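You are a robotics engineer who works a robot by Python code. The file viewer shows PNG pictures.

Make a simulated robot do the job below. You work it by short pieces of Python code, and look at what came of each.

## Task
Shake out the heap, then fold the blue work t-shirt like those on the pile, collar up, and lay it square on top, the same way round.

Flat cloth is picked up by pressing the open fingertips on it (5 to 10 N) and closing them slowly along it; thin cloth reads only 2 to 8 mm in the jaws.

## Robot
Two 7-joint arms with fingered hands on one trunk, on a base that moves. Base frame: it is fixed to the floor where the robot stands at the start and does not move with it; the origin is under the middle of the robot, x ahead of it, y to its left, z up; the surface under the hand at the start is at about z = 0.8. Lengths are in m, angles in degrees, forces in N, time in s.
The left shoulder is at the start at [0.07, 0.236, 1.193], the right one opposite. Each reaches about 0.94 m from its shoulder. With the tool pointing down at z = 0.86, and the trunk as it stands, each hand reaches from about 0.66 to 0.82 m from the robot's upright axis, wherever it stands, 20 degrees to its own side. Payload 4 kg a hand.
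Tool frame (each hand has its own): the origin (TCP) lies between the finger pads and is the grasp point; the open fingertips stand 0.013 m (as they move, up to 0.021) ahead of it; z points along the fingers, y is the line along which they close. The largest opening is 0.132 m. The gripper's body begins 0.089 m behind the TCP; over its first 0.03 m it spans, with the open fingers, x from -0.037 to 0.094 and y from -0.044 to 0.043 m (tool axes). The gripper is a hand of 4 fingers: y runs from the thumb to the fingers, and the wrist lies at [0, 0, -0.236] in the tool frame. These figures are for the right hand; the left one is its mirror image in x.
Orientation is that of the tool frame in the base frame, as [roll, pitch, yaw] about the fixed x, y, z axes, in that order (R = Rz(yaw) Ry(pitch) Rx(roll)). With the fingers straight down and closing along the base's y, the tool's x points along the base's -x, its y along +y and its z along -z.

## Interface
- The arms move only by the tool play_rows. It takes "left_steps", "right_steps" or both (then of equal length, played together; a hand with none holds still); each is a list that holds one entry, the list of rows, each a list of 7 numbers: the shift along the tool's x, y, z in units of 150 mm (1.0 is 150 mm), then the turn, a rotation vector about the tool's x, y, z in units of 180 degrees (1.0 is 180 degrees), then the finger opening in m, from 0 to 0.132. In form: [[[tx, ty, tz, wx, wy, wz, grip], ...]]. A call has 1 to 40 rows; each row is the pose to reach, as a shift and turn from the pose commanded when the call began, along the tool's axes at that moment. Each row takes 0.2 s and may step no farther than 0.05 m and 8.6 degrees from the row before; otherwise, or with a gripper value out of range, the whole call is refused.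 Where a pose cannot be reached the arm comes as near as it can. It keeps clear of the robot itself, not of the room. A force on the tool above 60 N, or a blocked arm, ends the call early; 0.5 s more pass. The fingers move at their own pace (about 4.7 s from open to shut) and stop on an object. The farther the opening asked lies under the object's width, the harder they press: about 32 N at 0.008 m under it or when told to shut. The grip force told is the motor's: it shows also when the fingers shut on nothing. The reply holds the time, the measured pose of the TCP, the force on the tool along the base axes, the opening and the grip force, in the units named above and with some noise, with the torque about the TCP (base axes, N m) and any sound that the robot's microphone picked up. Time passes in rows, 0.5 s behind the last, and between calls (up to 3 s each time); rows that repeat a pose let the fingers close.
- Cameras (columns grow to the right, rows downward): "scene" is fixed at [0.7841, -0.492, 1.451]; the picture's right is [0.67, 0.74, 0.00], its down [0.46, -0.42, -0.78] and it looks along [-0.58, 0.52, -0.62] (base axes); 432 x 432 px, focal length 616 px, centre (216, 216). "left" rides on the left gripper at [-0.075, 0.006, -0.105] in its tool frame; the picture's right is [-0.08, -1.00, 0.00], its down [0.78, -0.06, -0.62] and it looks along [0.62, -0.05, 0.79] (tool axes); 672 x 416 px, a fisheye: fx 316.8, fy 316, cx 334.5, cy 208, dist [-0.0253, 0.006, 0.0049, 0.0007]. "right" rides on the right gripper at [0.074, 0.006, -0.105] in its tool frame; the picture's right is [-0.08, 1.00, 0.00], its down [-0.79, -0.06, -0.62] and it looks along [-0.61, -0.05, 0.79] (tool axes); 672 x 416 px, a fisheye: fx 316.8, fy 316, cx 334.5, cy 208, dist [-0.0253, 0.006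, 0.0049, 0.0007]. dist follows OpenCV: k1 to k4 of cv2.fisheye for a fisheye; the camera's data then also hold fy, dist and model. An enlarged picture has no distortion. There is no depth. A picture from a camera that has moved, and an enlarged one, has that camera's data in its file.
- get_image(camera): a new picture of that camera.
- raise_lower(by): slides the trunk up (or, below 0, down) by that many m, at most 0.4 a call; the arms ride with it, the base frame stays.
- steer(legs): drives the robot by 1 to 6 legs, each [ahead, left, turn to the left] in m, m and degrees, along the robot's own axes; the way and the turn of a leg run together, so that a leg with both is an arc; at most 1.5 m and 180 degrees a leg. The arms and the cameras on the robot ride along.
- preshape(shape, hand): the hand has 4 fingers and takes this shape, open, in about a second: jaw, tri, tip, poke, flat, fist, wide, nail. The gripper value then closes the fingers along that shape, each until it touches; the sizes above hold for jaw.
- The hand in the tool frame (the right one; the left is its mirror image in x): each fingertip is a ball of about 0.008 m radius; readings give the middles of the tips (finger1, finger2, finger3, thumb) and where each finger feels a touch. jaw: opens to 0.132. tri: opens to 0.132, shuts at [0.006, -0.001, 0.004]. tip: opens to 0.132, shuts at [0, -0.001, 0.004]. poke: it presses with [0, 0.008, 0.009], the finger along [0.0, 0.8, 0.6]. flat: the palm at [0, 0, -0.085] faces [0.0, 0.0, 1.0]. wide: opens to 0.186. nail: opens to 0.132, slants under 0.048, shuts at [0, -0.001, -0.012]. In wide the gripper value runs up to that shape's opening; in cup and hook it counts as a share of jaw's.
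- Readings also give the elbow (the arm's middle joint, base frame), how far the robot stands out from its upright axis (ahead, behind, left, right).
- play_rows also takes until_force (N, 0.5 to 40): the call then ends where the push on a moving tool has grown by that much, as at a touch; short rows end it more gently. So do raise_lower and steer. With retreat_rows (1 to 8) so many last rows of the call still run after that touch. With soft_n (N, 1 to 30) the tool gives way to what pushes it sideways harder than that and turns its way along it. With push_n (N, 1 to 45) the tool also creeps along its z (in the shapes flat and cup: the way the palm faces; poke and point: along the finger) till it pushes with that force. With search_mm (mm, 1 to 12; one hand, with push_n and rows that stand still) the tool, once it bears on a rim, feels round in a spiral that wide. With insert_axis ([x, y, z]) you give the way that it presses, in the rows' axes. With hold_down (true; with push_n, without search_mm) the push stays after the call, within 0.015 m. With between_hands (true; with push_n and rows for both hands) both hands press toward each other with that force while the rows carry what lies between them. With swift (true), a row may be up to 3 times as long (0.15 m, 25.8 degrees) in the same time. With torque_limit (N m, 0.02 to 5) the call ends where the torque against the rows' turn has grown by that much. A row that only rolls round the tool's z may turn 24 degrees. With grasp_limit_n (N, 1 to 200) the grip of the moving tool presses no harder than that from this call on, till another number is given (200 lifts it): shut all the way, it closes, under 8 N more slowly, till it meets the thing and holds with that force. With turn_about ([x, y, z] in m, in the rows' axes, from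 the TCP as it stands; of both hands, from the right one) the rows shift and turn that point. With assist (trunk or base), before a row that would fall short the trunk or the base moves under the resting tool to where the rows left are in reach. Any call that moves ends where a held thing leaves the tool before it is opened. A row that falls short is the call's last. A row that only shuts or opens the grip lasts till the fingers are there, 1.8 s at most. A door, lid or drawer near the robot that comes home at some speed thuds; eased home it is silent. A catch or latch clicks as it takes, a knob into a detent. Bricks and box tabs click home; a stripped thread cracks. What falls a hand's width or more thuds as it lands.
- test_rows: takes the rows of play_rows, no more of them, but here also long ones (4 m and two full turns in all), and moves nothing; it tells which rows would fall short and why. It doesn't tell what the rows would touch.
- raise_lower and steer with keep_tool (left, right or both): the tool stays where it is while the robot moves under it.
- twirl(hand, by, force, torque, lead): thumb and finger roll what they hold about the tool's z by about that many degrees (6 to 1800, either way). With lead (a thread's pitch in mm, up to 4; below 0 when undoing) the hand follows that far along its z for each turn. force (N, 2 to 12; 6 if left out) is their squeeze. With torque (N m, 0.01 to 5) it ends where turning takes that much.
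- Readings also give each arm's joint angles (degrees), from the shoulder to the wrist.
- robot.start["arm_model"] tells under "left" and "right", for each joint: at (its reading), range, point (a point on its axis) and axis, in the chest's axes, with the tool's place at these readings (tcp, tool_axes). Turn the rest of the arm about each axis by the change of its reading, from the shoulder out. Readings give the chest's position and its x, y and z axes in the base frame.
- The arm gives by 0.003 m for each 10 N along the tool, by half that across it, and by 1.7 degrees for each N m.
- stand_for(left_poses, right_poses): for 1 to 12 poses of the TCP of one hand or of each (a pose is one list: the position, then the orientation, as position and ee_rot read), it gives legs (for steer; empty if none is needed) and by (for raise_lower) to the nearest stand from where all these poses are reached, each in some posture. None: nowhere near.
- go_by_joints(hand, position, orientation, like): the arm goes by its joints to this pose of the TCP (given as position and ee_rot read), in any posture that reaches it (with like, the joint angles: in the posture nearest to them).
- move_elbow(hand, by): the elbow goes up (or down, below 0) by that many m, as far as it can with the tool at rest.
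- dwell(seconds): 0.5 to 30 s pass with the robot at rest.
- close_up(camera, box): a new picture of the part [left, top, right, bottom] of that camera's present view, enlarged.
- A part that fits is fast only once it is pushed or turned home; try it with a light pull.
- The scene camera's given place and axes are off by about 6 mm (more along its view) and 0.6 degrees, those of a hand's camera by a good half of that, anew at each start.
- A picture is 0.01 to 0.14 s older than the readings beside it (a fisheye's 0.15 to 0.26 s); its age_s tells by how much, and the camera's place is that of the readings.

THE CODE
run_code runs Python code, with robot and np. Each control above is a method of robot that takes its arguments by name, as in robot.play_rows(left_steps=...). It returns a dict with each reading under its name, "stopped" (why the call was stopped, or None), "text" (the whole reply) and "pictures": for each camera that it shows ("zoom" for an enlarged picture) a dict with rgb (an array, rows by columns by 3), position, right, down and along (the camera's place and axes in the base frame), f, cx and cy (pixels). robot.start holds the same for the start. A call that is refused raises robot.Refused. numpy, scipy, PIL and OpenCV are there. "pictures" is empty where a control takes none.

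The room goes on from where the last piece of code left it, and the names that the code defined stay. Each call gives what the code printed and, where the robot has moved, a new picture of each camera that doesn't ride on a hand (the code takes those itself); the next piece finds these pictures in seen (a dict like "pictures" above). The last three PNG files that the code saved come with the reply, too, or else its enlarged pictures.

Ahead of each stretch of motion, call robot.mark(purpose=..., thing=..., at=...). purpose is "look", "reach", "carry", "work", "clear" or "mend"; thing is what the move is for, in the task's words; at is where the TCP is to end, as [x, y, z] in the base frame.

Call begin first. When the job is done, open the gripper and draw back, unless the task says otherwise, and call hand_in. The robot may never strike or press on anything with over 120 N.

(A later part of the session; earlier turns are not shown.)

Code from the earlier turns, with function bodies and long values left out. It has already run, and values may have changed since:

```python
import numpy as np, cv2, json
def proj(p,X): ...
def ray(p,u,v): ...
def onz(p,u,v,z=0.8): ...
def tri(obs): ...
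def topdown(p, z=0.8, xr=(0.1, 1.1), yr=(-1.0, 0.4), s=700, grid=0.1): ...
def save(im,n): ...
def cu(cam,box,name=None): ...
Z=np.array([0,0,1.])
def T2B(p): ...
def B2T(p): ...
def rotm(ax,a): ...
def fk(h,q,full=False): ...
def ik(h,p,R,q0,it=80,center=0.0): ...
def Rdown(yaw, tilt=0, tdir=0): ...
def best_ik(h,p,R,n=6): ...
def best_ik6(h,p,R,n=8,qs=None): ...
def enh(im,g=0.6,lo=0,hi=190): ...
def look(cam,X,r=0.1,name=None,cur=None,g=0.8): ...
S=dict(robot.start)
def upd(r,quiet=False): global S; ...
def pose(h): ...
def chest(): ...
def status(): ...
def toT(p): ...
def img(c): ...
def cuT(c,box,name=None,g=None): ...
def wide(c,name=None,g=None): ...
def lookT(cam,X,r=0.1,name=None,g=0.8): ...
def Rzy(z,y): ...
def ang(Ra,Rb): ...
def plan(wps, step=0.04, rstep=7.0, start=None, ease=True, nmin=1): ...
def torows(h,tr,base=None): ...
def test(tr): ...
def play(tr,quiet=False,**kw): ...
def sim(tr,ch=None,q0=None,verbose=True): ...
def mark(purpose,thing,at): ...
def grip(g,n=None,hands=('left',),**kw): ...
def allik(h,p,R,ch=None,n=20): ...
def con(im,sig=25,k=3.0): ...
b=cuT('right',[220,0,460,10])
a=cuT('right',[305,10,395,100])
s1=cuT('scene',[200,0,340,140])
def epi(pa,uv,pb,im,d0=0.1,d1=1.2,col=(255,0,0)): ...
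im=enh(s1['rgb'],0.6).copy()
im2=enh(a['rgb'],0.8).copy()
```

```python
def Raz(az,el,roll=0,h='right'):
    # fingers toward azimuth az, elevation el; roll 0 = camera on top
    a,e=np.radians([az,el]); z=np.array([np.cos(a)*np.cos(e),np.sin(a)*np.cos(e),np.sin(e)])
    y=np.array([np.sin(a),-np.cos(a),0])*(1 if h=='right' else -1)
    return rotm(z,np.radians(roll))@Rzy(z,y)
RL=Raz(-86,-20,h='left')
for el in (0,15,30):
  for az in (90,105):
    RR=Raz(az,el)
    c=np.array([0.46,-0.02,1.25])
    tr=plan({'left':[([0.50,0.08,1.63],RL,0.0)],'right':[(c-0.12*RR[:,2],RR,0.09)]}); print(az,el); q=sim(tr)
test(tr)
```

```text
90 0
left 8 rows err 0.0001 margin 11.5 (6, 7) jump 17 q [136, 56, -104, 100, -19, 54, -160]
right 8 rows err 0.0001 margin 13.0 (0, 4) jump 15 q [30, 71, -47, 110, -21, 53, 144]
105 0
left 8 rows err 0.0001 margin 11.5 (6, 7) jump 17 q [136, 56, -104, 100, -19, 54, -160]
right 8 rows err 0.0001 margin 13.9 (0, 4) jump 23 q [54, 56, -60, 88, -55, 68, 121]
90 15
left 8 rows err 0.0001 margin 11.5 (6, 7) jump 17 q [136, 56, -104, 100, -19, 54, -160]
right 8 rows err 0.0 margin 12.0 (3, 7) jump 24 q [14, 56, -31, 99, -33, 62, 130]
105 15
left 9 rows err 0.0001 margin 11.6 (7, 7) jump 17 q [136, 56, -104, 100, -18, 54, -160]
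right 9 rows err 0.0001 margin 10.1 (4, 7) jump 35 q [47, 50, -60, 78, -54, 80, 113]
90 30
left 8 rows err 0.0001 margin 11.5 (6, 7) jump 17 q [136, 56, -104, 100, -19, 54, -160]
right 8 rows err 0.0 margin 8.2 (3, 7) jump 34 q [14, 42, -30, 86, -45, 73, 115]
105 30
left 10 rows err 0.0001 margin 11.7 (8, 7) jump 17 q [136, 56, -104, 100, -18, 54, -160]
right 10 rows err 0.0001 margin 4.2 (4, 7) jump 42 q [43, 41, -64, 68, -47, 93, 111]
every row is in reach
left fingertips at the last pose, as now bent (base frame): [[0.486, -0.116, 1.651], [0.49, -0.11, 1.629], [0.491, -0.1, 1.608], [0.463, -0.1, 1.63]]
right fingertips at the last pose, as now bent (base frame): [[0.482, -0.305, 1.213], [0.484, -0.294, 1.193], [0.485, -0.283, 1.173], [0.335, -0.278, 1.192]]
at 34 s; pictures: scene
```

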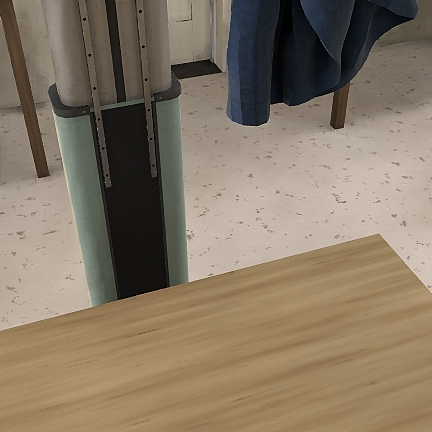

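```python
RR=Raz(100,10); c=np.array([0.46,-0.02,1.25])
tr=plan({'left':[([0.50,0.08,1.63],RL,0.0)],'right':[(c-0.12*RR[:,2],RR,0.09)]},step=0.03,rstep=5)
mark('reach','hem corner of the t-shirt',c)
play(tr)
```

```text
t 36.3 stopped None chest [ 0.003 -0.     1.444] head 0.6
  left [0.4994 0.0796 1.6298] z [ 0.06 -0.94 -0.34] y [1.   0.06 0.  ] w 0.0156 gf 32.0 F [ 0.1  2.  -0.4] q [131, 57, -95, 100, -26, 54, -164]
  right [ 0.4803 -0.1375  1.2295] z [-0.17  0.97  0.18] y [0.99 0.17 0.  ] w 0.0905 gf 0.0 F [-0.7 -0.3  0. ] q [66, 61, -104, 92, 30, 71, 171]
at 36 s; pictures: scene
```

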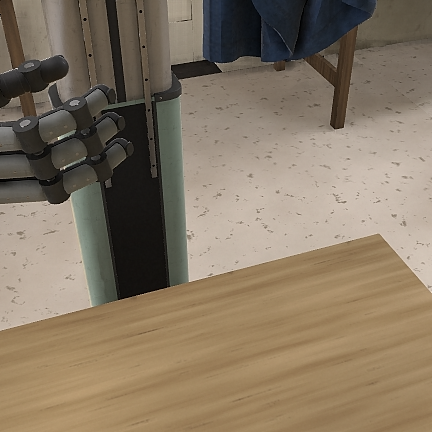

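```python
R1=wide('right','a.png',0.8)
a=cuT('right',[200,0,470,270],'b.png',0.8)
s1=cuT('scene',[120,0,340,220],'c.png',0.6)
```

```text
at 38 s; pictures: a.png, b.png, c.png
```

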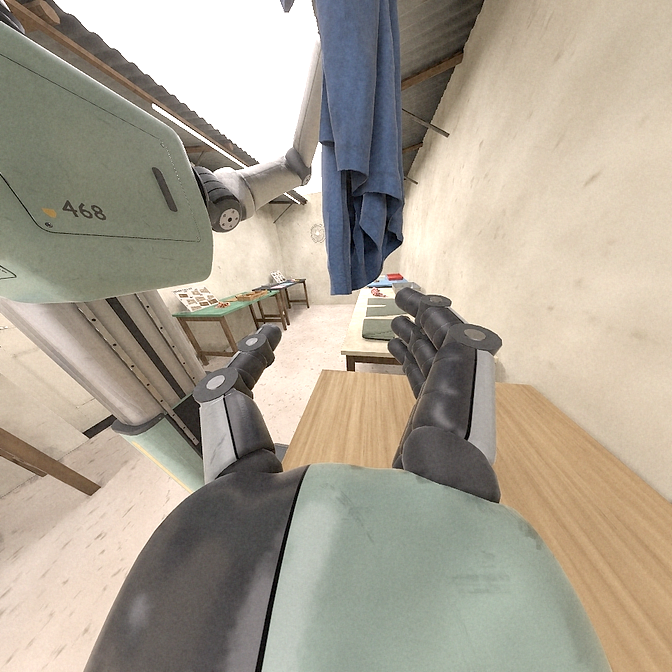

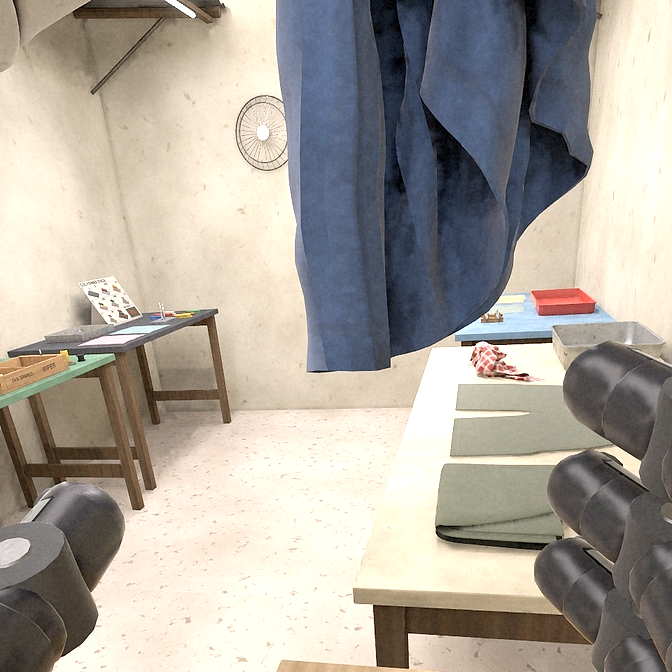

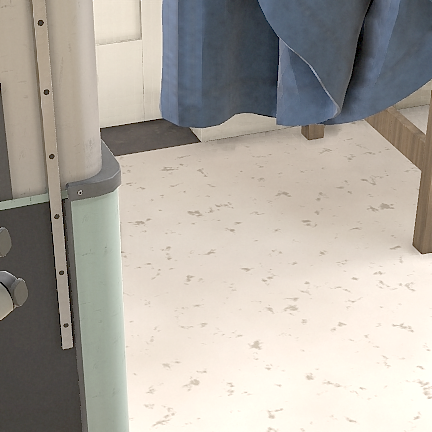

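```python
print(tri([(a,350,372),(s1,165,120)]))
def tips(h):
    p,R=pose(h); return p+np.array(S[h+'_fingertips'])@R.T
s2=cuT('scene',[0,40,160,200]); im=enh(s2['rgb'],0.6).copy()
for q in proj(s2,tips('right')): cv2.circle(im,tuple(int(x) for x in q),int(0.008*s2['f']/0.46),(255,0,0),1)
save(im,'a.png')
b=cuT('right',[305,60,385,160]); save(np.hstack([enh(b['rgb'],0.8),con(b['rgb'])]),'b.png')
im=enh(a['rgb'],0.8).copy()
for q in proj(a,tips('right')): cv2.circle(im,tuple(int(x) for x in q),int(0.008*a['f']/0.13),(255,0,0),1)
save(im,'c.png')
```

```text
(array([ 0.46292511, -0.01460531,  1.23109696]), [np.float64(0.0032976085059715572), np.float64(0.0032976085059712437)])
at 38 s; pictures: a.png, b.png, c.png
```

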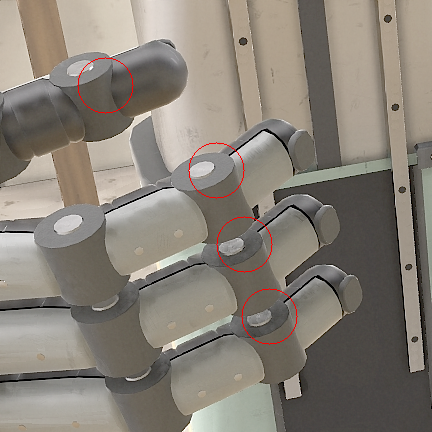

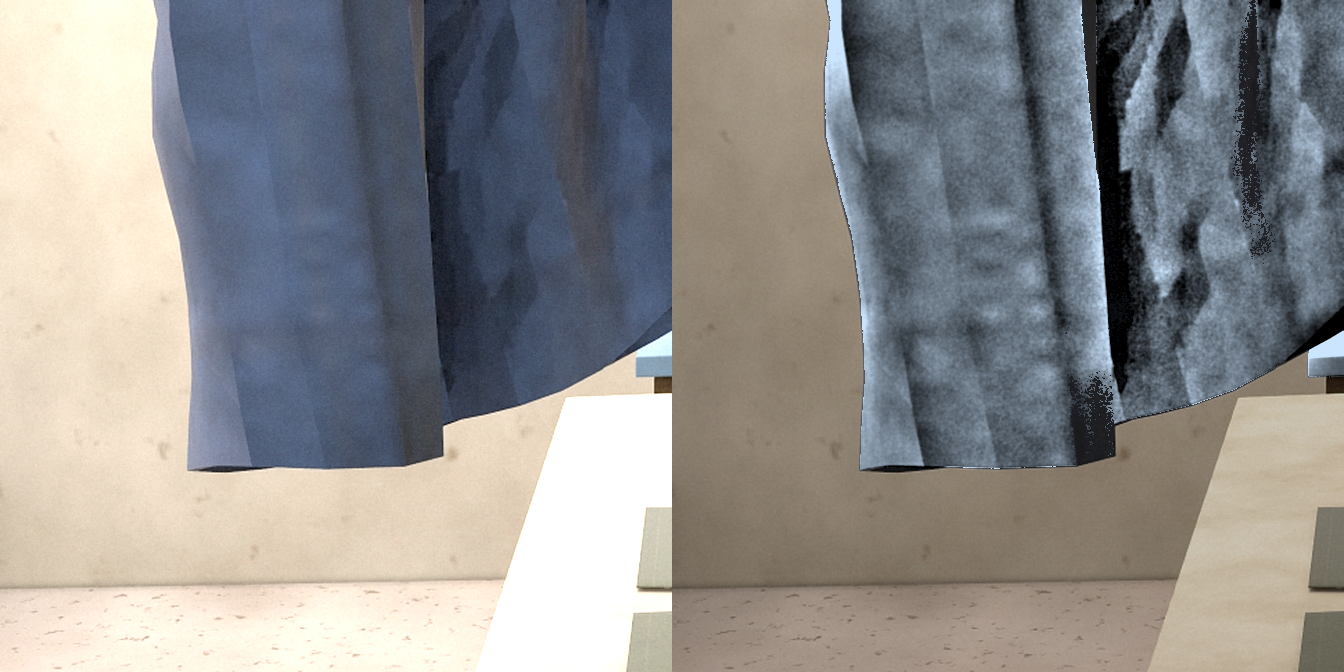

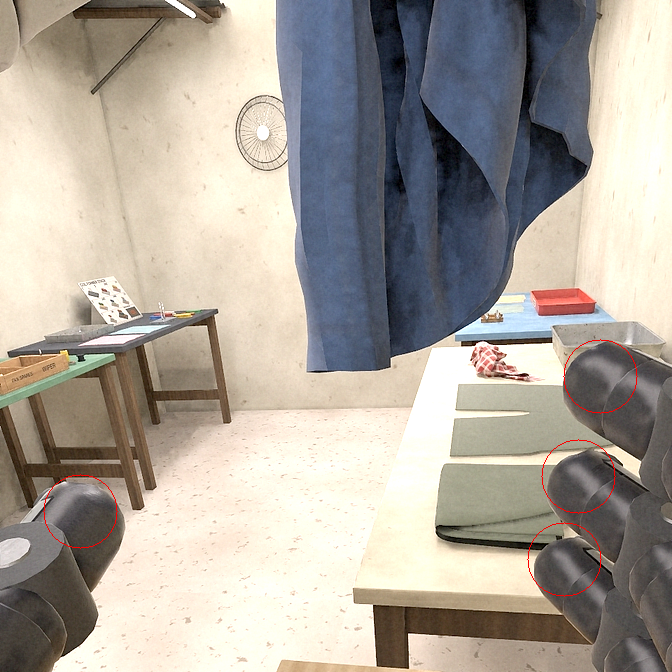

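```python
def fixs(p):
    p=dict(p); p['position']=p['position']-0.0145*p['right']+0.004*p['down']; return p
X,res=tri([(a,350,372),(fixs(s1),165,120)]); print(X,res)
RR=Raz(100,8)
zd=RR[:,2].copy(); zd[2]=0; zd/=np.linalg.norm(zd)
g=X+0.020*zd+Z*0.024
tr=plan({'right':[(g,RR,0.07)]},step=0.03); sim(tr); test(tr)
mark('reach','hem corner of the t-shirt',g)
play(tr)
a=cuT('right',[170,20,500,350],'b.png',0.8)
```

```text
[ 0.46660863 -0.03133776  1.23327218] [np.float64(0.0013374194127442989), np.float64(0.0013374194127439563)]
right 6 rows err 0.0 margin 30.2 (0, 7) jump 48 q [30, 40, -33, 101, -53, 46, 130]
every row is in reach
right fingertips at the last pose, as now bent (base frame): [[0.48, -0.187, 1.28], [0.481, -0.184, 1.258], [0.481, -0.181, 1.235], [0.375, -0.164, 1.258]]
t 40.1 stopped None chest [0.003 0.    1.444] head 0.6
  left [0.4996 0.0804 1.6299] z [ 0.07 -0.94 -0.34] y [1.   0.07 0.  ] w 0.0156 gf 32.0 F [ 0.1  2.  -0.4] q [131, 57, -95, 100, -26, 54, -164]
  right [ 0.4644 -0.0107  1.2566] z [-0.17  0.98  0.14] y [0.99 0.17 0.  ] w 0.0702 gf 0.1 F [ 0.4 -0.5  0.4] q [65, 55, -94, 104, 8, 52, 158]
at 40 s; pictures: scene, b.png
```

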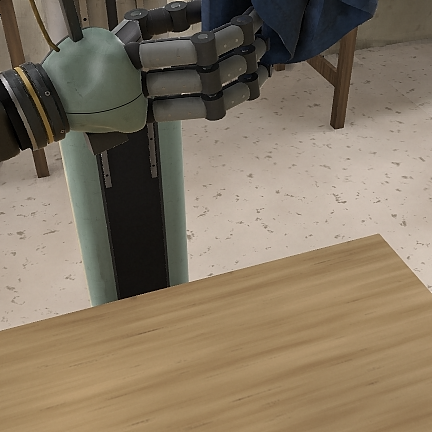

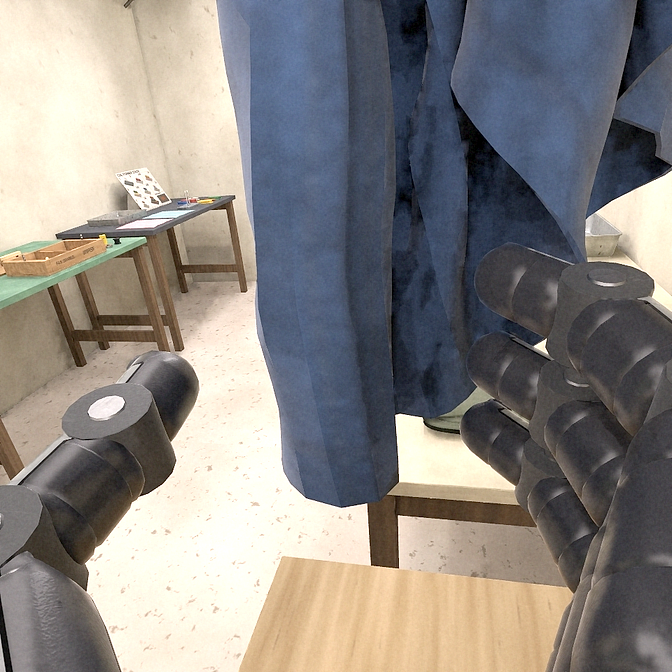

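```python
X2,res=tri([(b,405,466),(a,380,500)]); p,R=pose('right'); print(X2,res,R.T@(X2-p))
if -0.035<(R.T@(X2-p))[2]<-0.008:
    r=grip(0.0,n=2,hands=('right',))
    print(S['right_fingertips'])
    a=cuT('right',[170,20,500,350],'b.png',0.8)
```

```text
[ 0.47752883 -0.03155296  1.23237716] [np.float64(0.00039162816956972836), np.float64(0.0003916281695698875)] [-0.02091805  0.00935519 -0.02582626]
t 44.5 stopped None chest [0.003 0.    1.444] head 0.6
  left [0.4997 0.0804 1.6295] z [ 0.06 -0.94 -0.35] y [1.   0.07 0.  ] w 0.0156 gf 31.4 F [-0.1  1.9 -1.9] q [131, 57, -95, 100, -26, 54, -164]
  right [ 0.4645 -0.0106  1.2567] z [-0.17  0.98  0.14] y [ 0.99  0.17 -0.  ] w 0.0 gf 32.3 F [ 0.4 -0.5  1.7] q [65, 55, -94, 104, 8, 52, 158]
[[0.0227, -0.0074, -0.0011], [-0.0006, 0.0152, 0.0082], [-0.0236, -0.0131, -0.0032], [0.0004, 0.0023, 0.0004]]
at 45 s; pictures: scene, b.png
```

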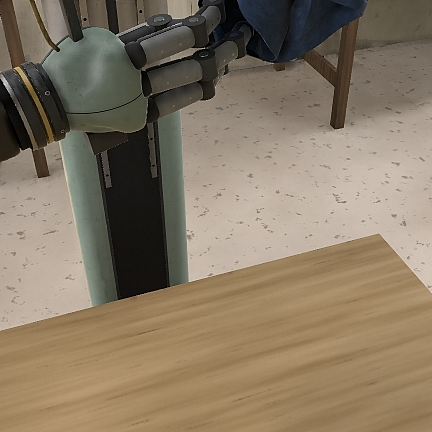

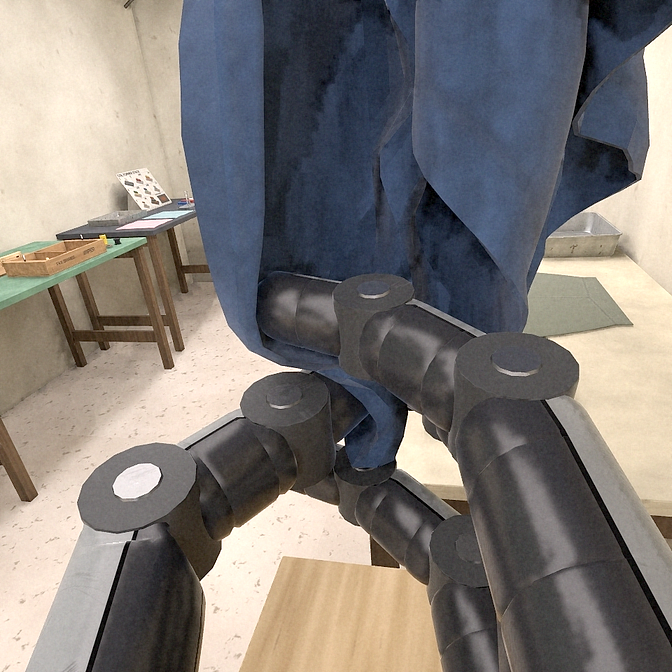

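```python
RR=Raz(65,-15); RL=Raz(-70,-20,h='left')
tr=plan({'right':[([0.48,-0.10,1.42],Raz(85,0),0),([0.50,-0.11,1.64],RR,0)],'left':[([0.49,0.16,1.60],Raz(-78,-20,h='left'),0),([0.47,0.20,1.50],RL,0)]})
sim(tr); test(tr)
mark('work','blue work t-shirt',[0.50,-0.11,1.64])
play(tr)
R1=wide('right','a.png',0.8); L1=wide('left','b.png',0.8)
```

```text
right 12 rows err 0.0652 margin 0.6 (7, 7) jump 30 q [85, 44, -13, 110, -83, 16, 171]
left 12 rows err 0.0093 margin 0.6 (7, 7) jump 8 q [108, 86, -77, 122, -39, 41, -171]
right hand would fall short: row 8, 9, 10, 11, 12 (row 8: joint 5, 7 at its end (1 is at the shoulder); short by 0.005 m and 1.0 degrees; another posture of the arm reaches the last pose; with assist the robot looks for a place from which the rows are in reach)
left fingertips at the last pose, as now bent (base frame): [[0.504, 0.004, 1.521], [0.507, 0.011, 1.499], [0.503, 0.022, 1.478], [0.478, 0.013, 1.499]]
right fingertips at the last pose, as now bent (base frame): [[0.424, -0.275, 1.663], [0.441, -0.289, 1.638], [0.409, -0.281, 1.619], [0.427, -0.287, 1.64]]
t 48.1 stopped None chest [ 0.002 -0.     1.444] head 0.6
  left [0.4817 0.1812 1.5685] z [ 0.25 -0.91 -0.34] y [0.96 0.27 0.  ] w 0.0151 gf 31.9 F [ 0.1  1.9 -0.3] q [137, 76, -102, 113, -34, 49, -170]
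  right [ 0.4876 -0.1073  1.5048] z [ 0.22  0.97 -0.1 ] y [ 0.97 -0.22 -0.01] w 0.0 gf 32.2 F [-0.1  0.1  0. ] q [48, 34, 10, 120, -84, 19, 173]
at 49 s; pictures: scene, a.png, b.png
```

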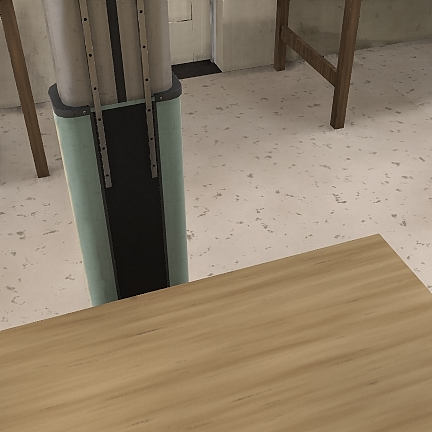

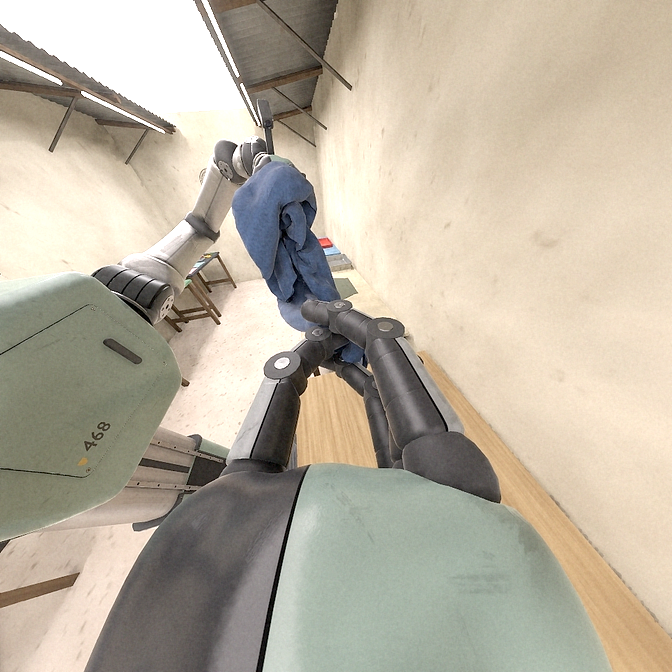

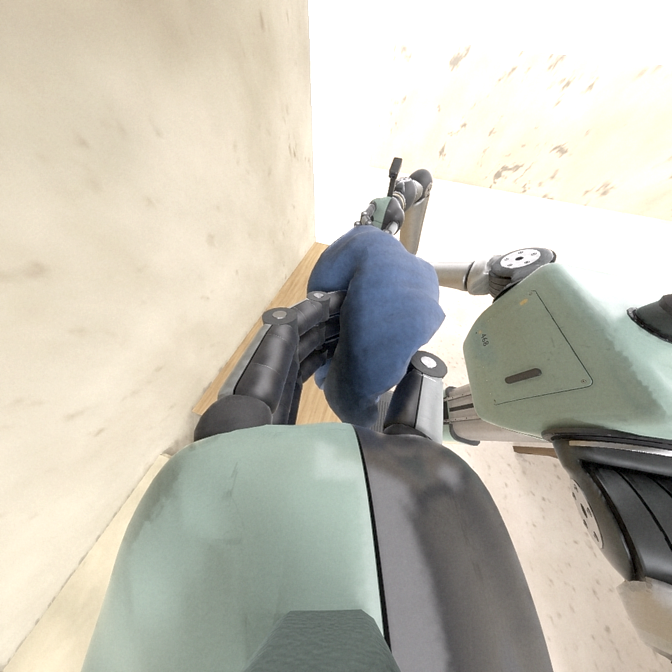

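```python
a=cuT('right',[230,80,440,290],'a.png',0.7)
def ok(tr):
    r=robot.test_rows(**{h+'_steps':[[list(map(float,x)) for x in torows(h,t[:40])]] for h,t in tr.items()})
    good='every row is in reach' in r['text']
    if not good: print('\n'.join(l for l in r['text'].split('\n') if 'fingertips at' not in l))
    return good
for az,el in [(60,-30),(45,-30),(60,-15)]:
    tr=plan({'right':[([0.50,-0.09,1.58],Raz((az+77)/2,el/2,-60),0),([0.52,-0.04,1.72],Raz(az,el,-175),0)]})
    print(az,el); sim(tr); print(ok(tr))
```

```text
60 -30
right 26 rows err 0.0051 margin 0.6 (0, 7) jump 18 q [141, 41, -82, 88, -63, 36, 28]
True
45 -30
right 26 rows err 0.0062 margin 0.6 (0, 7) jump 17 q [146, 39, -83, 94, -67, 24, 42]
True
60 -15
right 26 rows err 0.005 margin 0.6 (0, 7) jump 18 q [125, 50, -66, 103, -53, 21, 33]
True
at 51 s; pictures: scene, a.png
```

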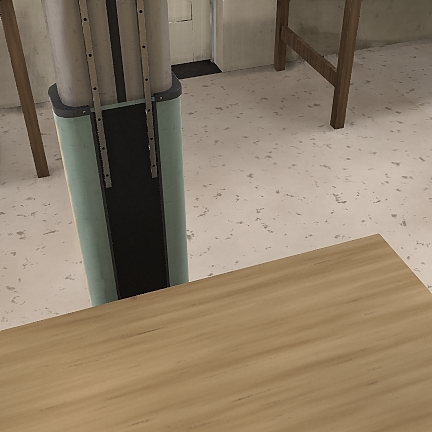

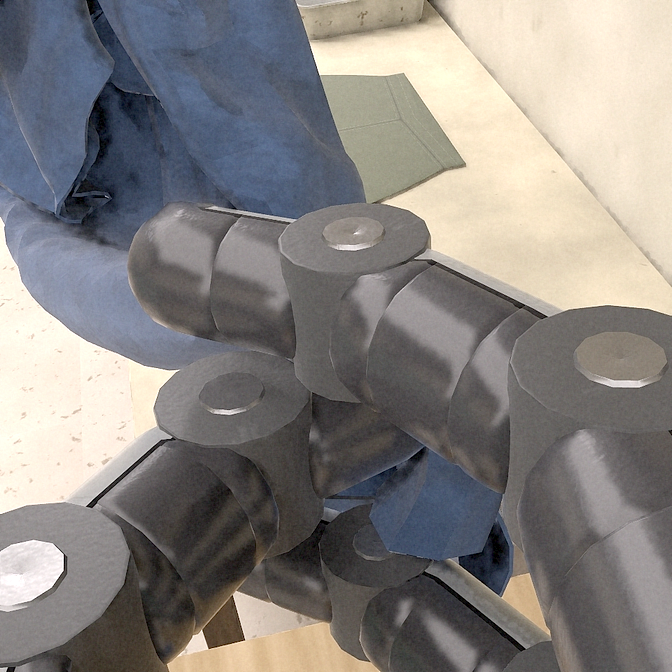

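```python
status(); print(S['right_fingertips'])
print([l for l in S['text'].split('\n') if 'touch' in l or 'feel' in l])
a=cuT('left',[330,0,520,150],'a.png',0.7)
b=cuT('right',[290,150,420,280],'b.png',0.7)
```

```text
t 48.1 stopped None chest [ 0.002 -0.     1.444] head 0.6
  left [0.4817 0.1812 1.5685] z [ 0.25 -0.91 -0.34] y [0.96 0.27 0.  ] w 0.0151 gf 31.9 F [ 0.1  1.9 -0.3] q [137, 76, -102, 113, -34, 49, -170]
  right [ 0.4876 -0.1073  1.5048] z [ 0.22  0.97 -0.1 ] y [ 0.97 -0.22 -0.01] w 0.0 gf 32.2 F [-0.1  0.1  0. ] q [48, 34, 10, 120, -84, 19, 173]
[[0.0226, -0.0141, -0.0036], [-0.0006, 0.0189, 0.01], [-0.0232, -0.0143, -0.0025], [-0.0002, 0.0059, 0.0003]]
[]
at 51 s; pictures: a.png, b.png
```

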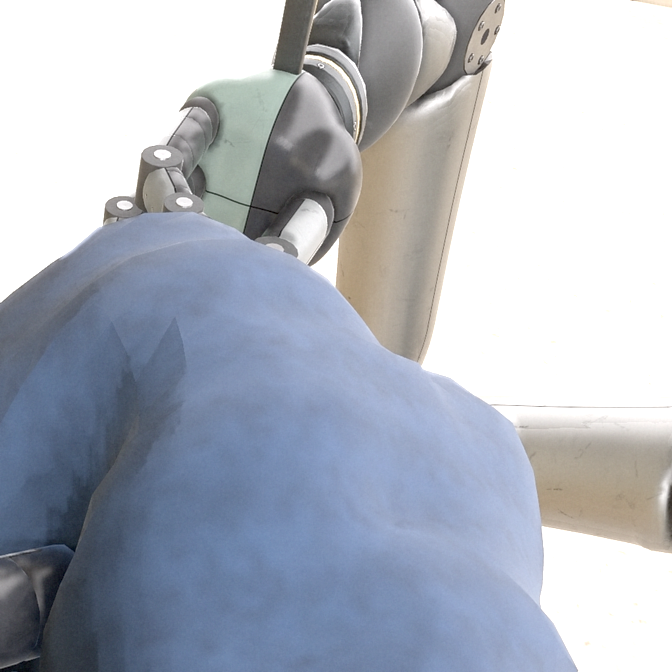

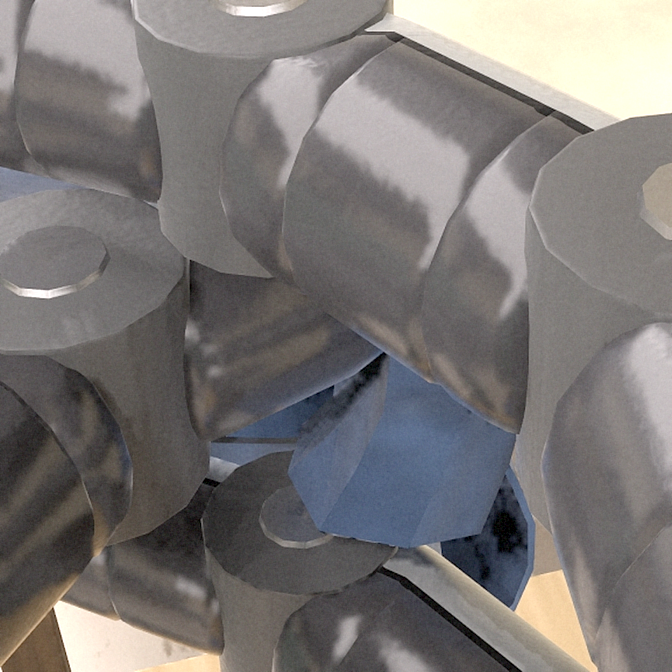

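```python
pl,Rl=pose('left')
tr=plan({'right':[([0.495,-0.09,1.58],Raz(70,-15,-55),0),([0.51,-0.06,1.67],Raz(64,-24,-115),0),([0.52,-0.04,1.74],Raz(60,-30,-175),0)],
         'left':[([0.478,0.19,1.55],Raz(-74,-32,-15,h='left'),0.09),([0.44,0.32,1.45],Raz(-72,-30,-90,h='left'),0.09),([0.42,0.36,1.32],Raz(-70,-22,-175,h='left'),0.09)]},rstep=8)
sim(tr)
if ok(tr):
    mark('work','blue work t-shirt',[0.52,-0.04,1.74])
    play(tr)
    L1=wide('left','a.png',0.8); R1=wide('right','b.png',0.8)
```

```text
right 29 rows err 0.0047 margin 0.6 (0, 7) jump 18 q [144, 39, -84, 84, -63, 38, 27]
left 29 rows err 0.0 margin 1.5 (0, 7) jump 12 q [67, 107, -72, 114, -30, 58, -34]
t 58.2 stopped None chest [2.000e-03 1.000e-03 1.443e+00] head 0.6
  left [0.4187 0.3595 1.3205] z [ 0.32 -0.87 -0.37] y [-0.95 -0.31 -0.08] w 0.0897 gf 0.1 F [0.2 1.8 0.7] q [133, 107, -117, 112, -63, 51, -46]
  right [ 0.5196 -0.0401  1.7403] z [ 0.43  0.75 -0.5 ] y [-0.84  0.54  0.08] w 0.0 gf 32.4 F [ 0.5 -0.2 -1.3] q [138, 38, -74, 82, -71, 34, 24]
at 59 s; pictures: scene, a.png, b.png
```

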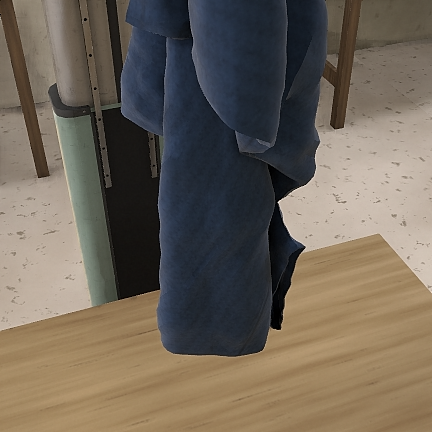

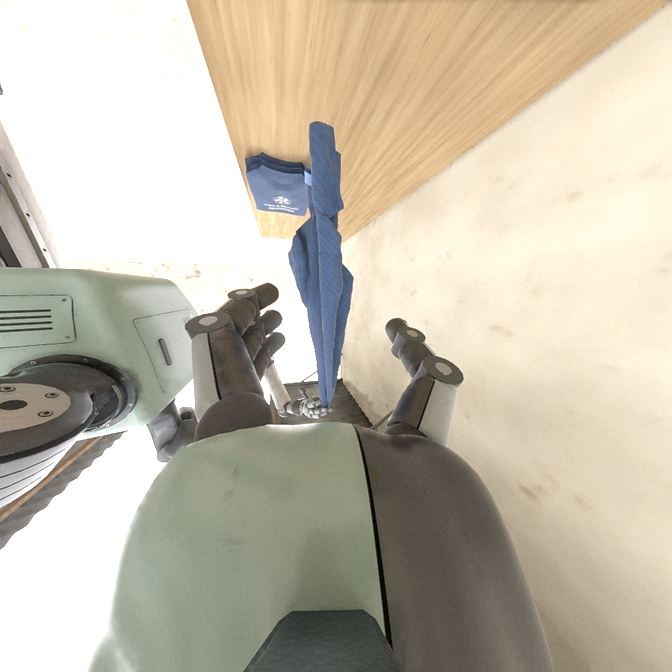

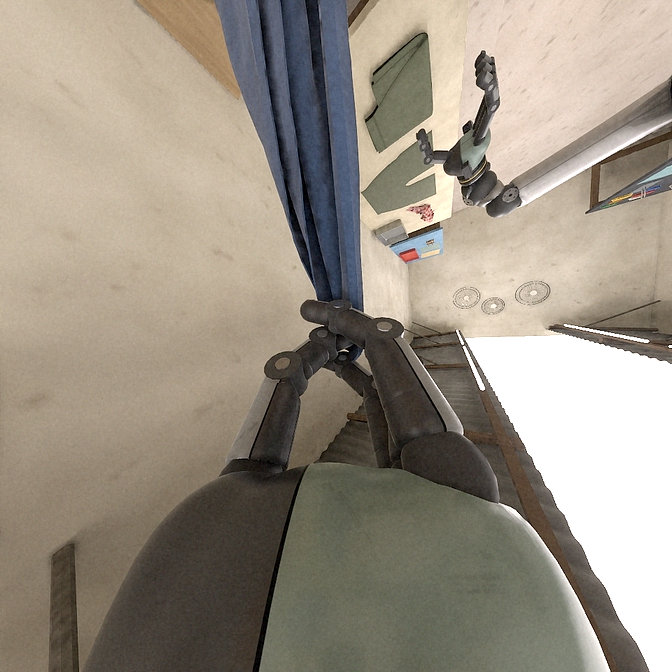

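```python
a=cuT('left',[200,0,450,250]); save(enh(a['rgb'],0.8)[::-1,::-1].copy(),'a.png')
b=cuT('left',[220,130,430,340]); save(enh(b['rgb'],0.8)[::-1,::-1].copy(),'b.png')
s1=fixs(img('scene')); save(cv2.resize(enh(s1['rgb'],0.6),None,fx=2,fy=2,interpolation=cv2.INTER_CUBIC),'c.png')
```

```text
at 60 s; pictures: a.png, b.png, c.png
```

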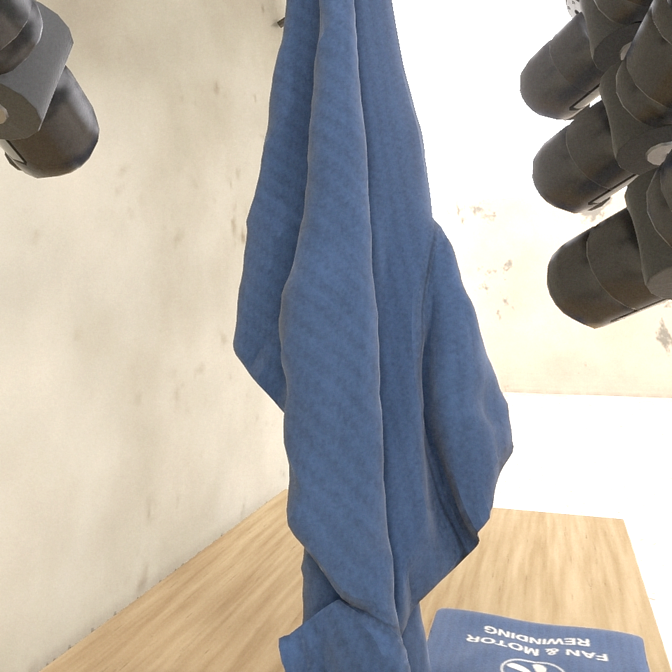

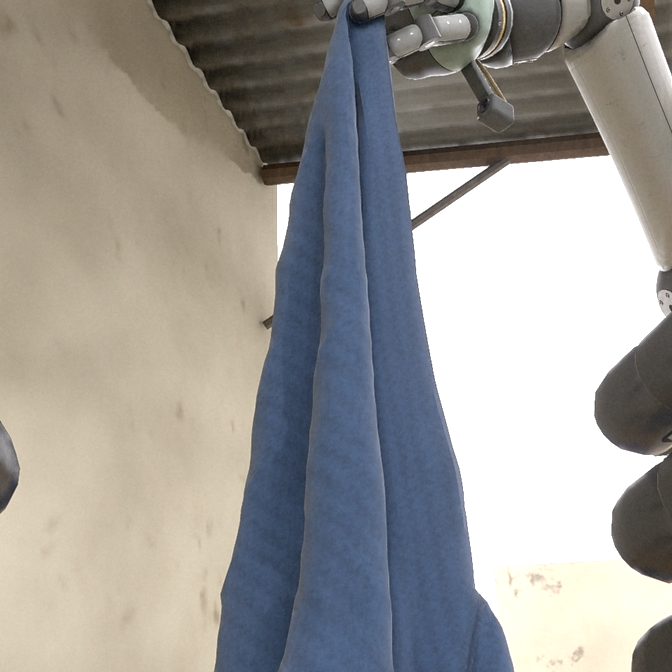

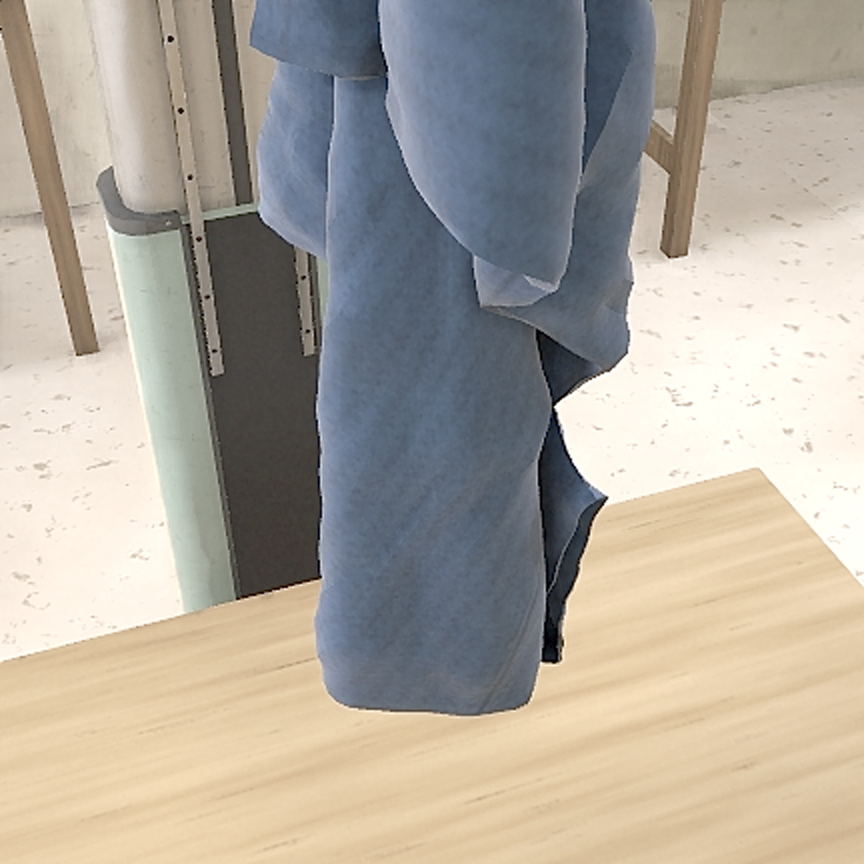

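```python
sA=fixs(cuT('scene',[110,0,230,140])); sB=fixs(cuT('scene',[200,60,340,200])); sC=fixs(cuT('scene',[170,220,320,370]))
save(np.vstack([np.hstack([enh(s['rgb'],0.6) for s in (sA,sB,sC)]),np.hstack([con(s['rgb'],k=2) for s in (sA,sB,sC)])]),'a.png')
b=cuT('right',[100,0,480,30]); save(np.hstack([enh(b['rgb'],0.7),con(b['rgb'],k=2)]),'b.png')
c=cuT('left',[250,0,400,60]); save(np.hstack([enh(c['rgb'],0.8)[::-1,::-1],con(c['rgb'],k=2)[::-1,::-1]]),'c.png')
```

```text
at 60 s; pictures: a.png, b.png, c.png
```

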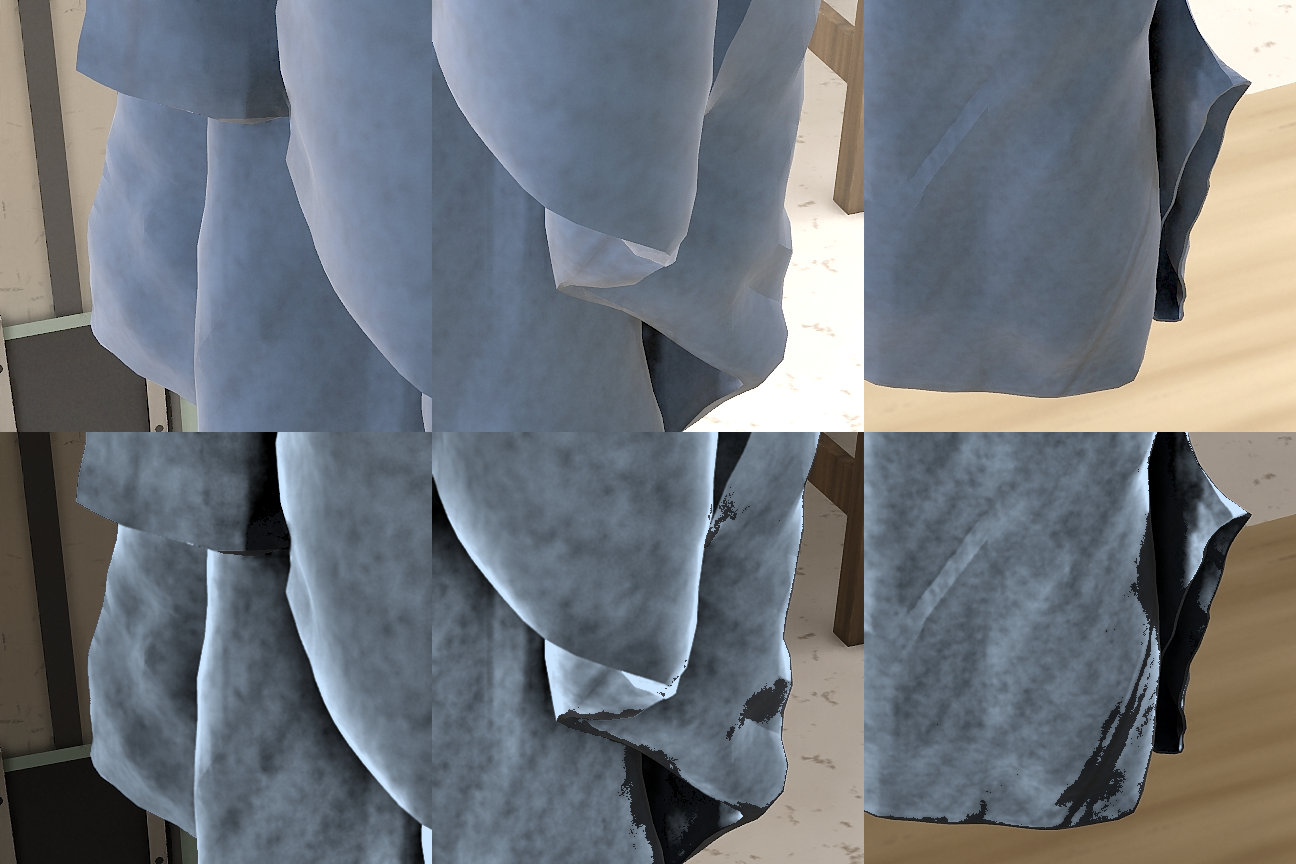

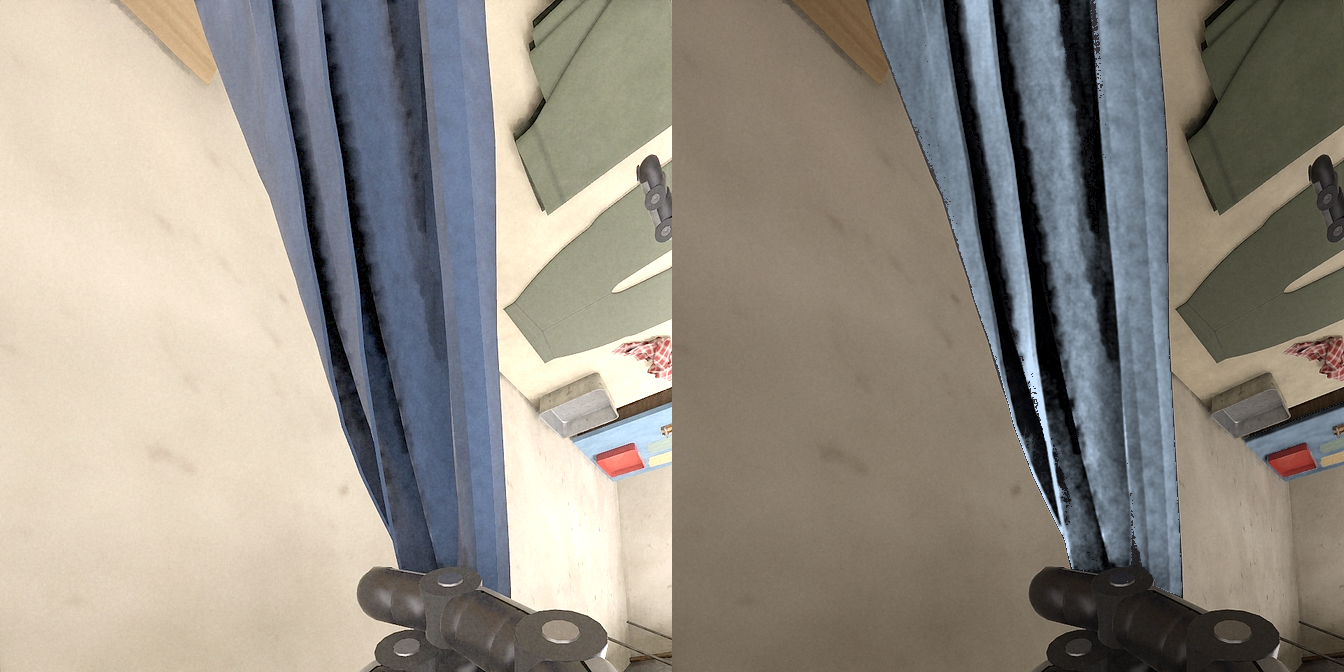

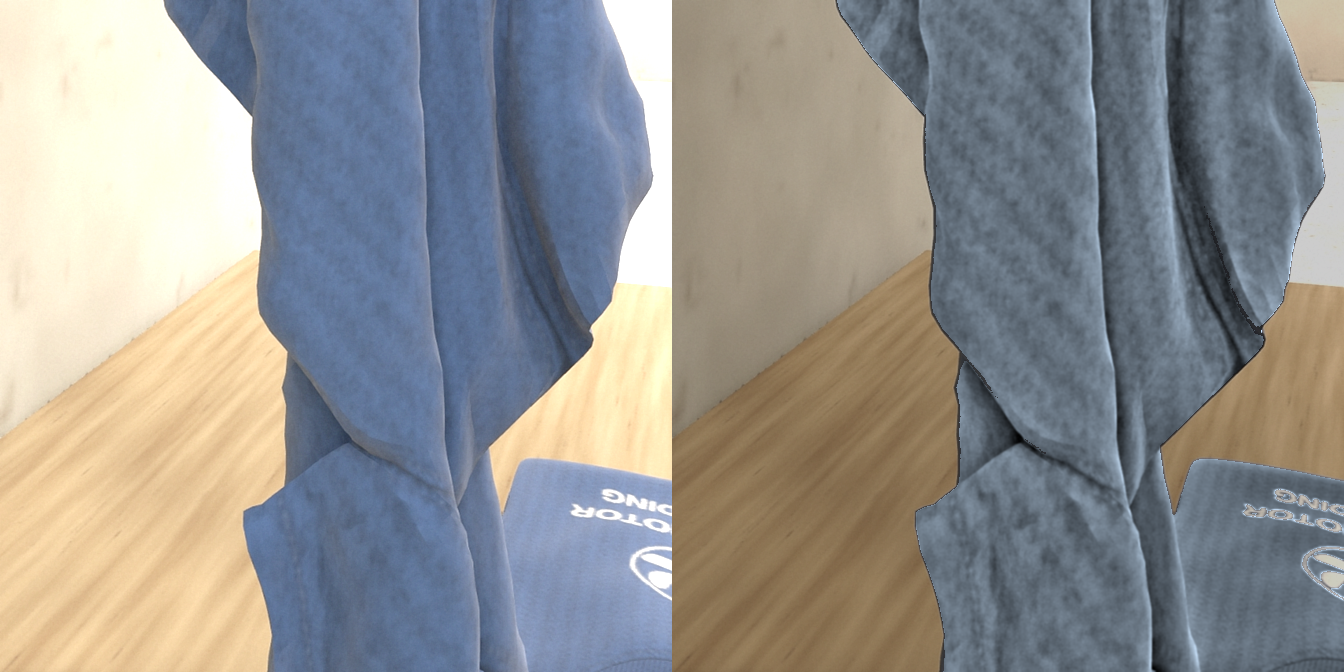

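```python
pr,Rr=pose('right')
for name,uv in [('B',(77,70)),('seam end',(285,118))]:
    d=ray(sA,*uv)
    for u in (0.5,0.54,0.58,0.62):
        X=sA['position']+d*(u-sA['position'][0])/d[0]; print(name,X.round(3),round(np.linalg.norm(X-pr),3))
print('fold tip',tri([(a,671-235,671-345),(sB,240,255)]))
print('sleeve corner',tri([(c,671-245,671-510),(sC,385,82)]))
print('near shoulder/sleeve',tri([(c,671-650,671-180),(sA,92,330)]))
for pos in ([0.55,-0.08,1.72],[0.6,-0.15,1.70]):
  for az in (-10,-30,-50):
    tr=plan({'right':[(pos,Raz(az,-30,-175),0)]}); print(pos,az); sim(tr); print(ok(tr))
```

```text
B [ 0.5   -0.1    1.288] 0.457
B [ 0.54  -0.109  1.304] 0.442
B [ 0.58  -0.117  1.32 ] 0.432
B [ 0.62  -0.126  1.335] 0.426
seam end [ 0.5   -0.052  1.27 ] 0.471
seam end [ 0.54  -0.065  1.287] 0.454
seam end [ 0.58  -0.079  1.305] 0.441
seam end [ 0.62  -0.092  1.322] 0.433
fold tip (array([ 0.62631383, -0.04132019,  1.25140921]), [np.float64(0.0014345554201516994), np.float64(0.0014345554201514918)])
sleeve corner (array([0.55796909, 0.02788536, 1.08811751]), [np.float64(0.0019303300782364174), np.float64(0.0019303300782363506)])
near shoulder/sleeve (array([ 0.42061212, -0.08550056,  1.17931641]), [np.float64(0.0009187444007978413), np.float64(0.0009187444007978728)])
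[0.55, -0.08, 1.72] -10
right 11 rows err 0.0001 margin 0.8 (10, 5) jump 8 q [168, 11, -111, 86, -83, 16, 81]
True
[0.55, -0.08, 1.72] -30
right 14 rows err 0.0425 margin 0.6 (10, 1) jump 8 q [169, -10, -130, 72, -83, 31, 88]
right hand would fall short: row 12, 13, 14 (row 12: joint 1, 5 at its end (1 is at the shoulder); short by 0.003 m and 6.0 degrees; no clear posture reaches the last pose from here; it does with the base -0.071 m ahead and 0.071 to the left; it does with the tool turned by [4.0, -7.0, 13.0] degrees about the base axes; with assist the robot looks for a place from which the rows are in reach)
False
[0.55, -0.08, 1.72] -50
right 17 rows err 0.2804 margin 0.6 (10, 1) jump 26 q [169, -22, -146, 58, -66, 80, 95]
right hand would fall short: row 12, 13, 14, 15, 16, 17 (row 12: joint 1, 5 at its end (1 is at the shoulder); short by 0.003 m and 7.0 degrees; no clear posture reaches the last pose from here; it does with the base 0.0 m ahead and 0.2 to the left and the trunk moved by -0.15; with assist the robot looks for a place from which the rows are in reach)
False
[0.6, -0.15, 1.7] -10
right 11 rows err 0.0001 margin 2.2 (10, 5) jump 8 q [161, 21, -111, 88, -82, 8, 76]
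True
[0.6, -0.15, 1.7] -30
right 14 rows err 0.0008 margin 0.6 (11, 5) jump 8 q [166, 1, -129, 76, -83, 20, 87]
True
[0.6, -0.15, 1.7] -50
right 17 rows err 0.11 margin 0.6 (15, 3) jump 8 q [161, -22, -146, 55, -83, 41, 86]
right hand would fall short: row 17 (row 17: joint 3, 5 at its end (1 is at the shoulder); short by 0.006 m and 5.0 degrees; the last pose is in reach with the trunk moved by -0.15 m; with assist the robot looks for a place from which the rows are in reach)
False
at 60 s; pictures: scene
```

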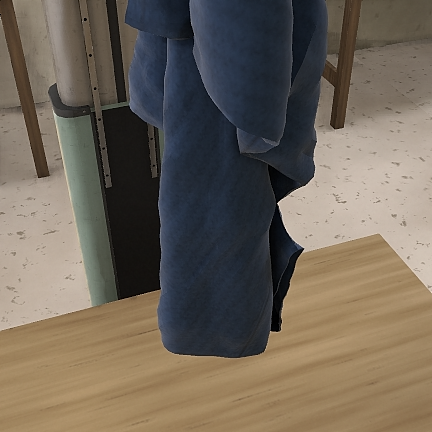

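```python
for pos in ([0.52,-0.06,1.62],[0.58,-0.06,1.62]):
 for yaw,tilt,tdir in [(20,35,80),(20,45,60),(30,40,30),(40,45,0),(40,45,-30),(10,45,80)]:
    Rm=Rdown((147+yaw)/2,45,(60+tdir)/2 if tdir<30 else 20)
    tr=plan({'right':[((pr+pos)/2,Rm,0),(pos,Rdown(yaw,tilt,tdir),0)]}); print(pos,yaw,tilt,tdir,end=' '); sim(tr)
```

```text
[0.52, -0.06, 1.62] 20 35 80 right 22 rows err 0.0001 margin 6.7 (8, 5) jump 8 q [149, 26, -109, 73, -74, 65, 136]
[0.52, -0.06, 1.62] 20 45 60 right 21 rows err 0.0001 margin 6.6 (8, 5) jump 9 q [140, 41, -87, 93, -71, 38, 148]
[0.52, -0.06, 1.62] 30 40 30 right 18 rows err 0.0001 margin 6.7 (8, 5) jump 9 q [153, 31, -97, 96, -76, 30, 137]
[0.52, -0.06, 1.62] 40 45 0 right 15 rows err 0.0001 margin 3.6 (14, 5) jump 9 q [162, 19, -106, 98, -80, 24, 128]
[0.52, -0.06, 1.62] 40 45 -30 right 16 rows err 0.0098 margin 0.6 (14, 1) jump 9 q [169, -6, -125, 83, -83, 40, 114]
[0.52, -0.06, 1.62] 10 45 80 right 23 rows err 0.0001 margin 6.9 (9, 5) jump 8 q [138, 37, -91, 81, -73, 53, 153]
[0.58, -0.06, 1.62] 20 35 80 right 22 rows err 0.0001 margin 7.8 (8, 5) jump 9 q [148, 16, -124, 57, -68, 76, 129]
[0.58, -0.06, 1.62] 20 45 60 right 21 rows err 0.0001 margin 7.8 (8, 5) jump 9 q [138, 35, -92, 80, -70, 39, 139]
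[0.58, -0.06, 1.62] 30 40 30 right 18 rows err 0.0001 margin 7.9 (8, 5) jump 9 q [149, 27, -101, 85, -74, 29, 130]
[0.58, -0.06, 1.62] 40 45 0 right 15 rows err 0.0001 margin 5.4 (14, 5) jump 9 q [157, 16, -109, 88, -79, 21, 121]
[0.58, -0.06, 1.62] 40 45 -30 right 16 rows err 0.0001 margin 0.6 (15, 5) jump 9 q [163, -9, -129, 71, -83, 38, 107]
[0.58, -0.06, 1.62] 10 45 80 right 23 rows err 0.0001 margin 7.9 (9, 5) jump 9 q [139, 28, -101, 65, -72, 60, 142]
at 60 s; pictures: none, as the robot has not moved
```

```python
pl,Rl=pose('left')
pos=np.array([0.63,-0.05,1.61])
tr=plan({'right':[((pr+pos)/2,Rdown(86,47,25),0),(pos,Rdown(25,45,40),0)],
         'left':[([0.425,0.27,1.28],Raz(-64,-20,-178,h='left'),0.07),([0.43,0.17,1.24],Raz(-58,-18,-180,h='left'),0.07)]},rstep=6)
sim(tr)
if ok(tr):
    mark('reach','other hem corner of the t-shirt',[0.54,-0.06,1.2])
    play(tr)
```

```text
right 22 rows err 0.0001 margin 10.3 (9, 5) jump 9 q [138, 29, -94, 79, -70, 25, 132]
left 22 rows err 0.0001 margin 4.3 (21, 4) jump 33 q [34, 96, -63, 140, 0, 10, -23]
t 65.3 stopped None chest [2.000e-03 1.000e-03 1.444e+00] head 0.6
  left [0.4297 0.1698 1.2394] z [ 0.5  -0.81 -0.31] y [-0.85 -0.53  0.01] w 0.0686 gf 0.0 F [0.1 2.2 0.4] q [105, 97, -128, 140, -9, 10, -24]
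  right [ 0.63   -0.0494  1.6105] z [ 0.54  0.45 -0.71] y [0.69 0.24 0.68] w 0.0 gf 32.3 F [ 0.1 -0.1 -1.2] q [138, 29, -93, 80, -71, 24, 131]
at 65 s; pictures: scene
```

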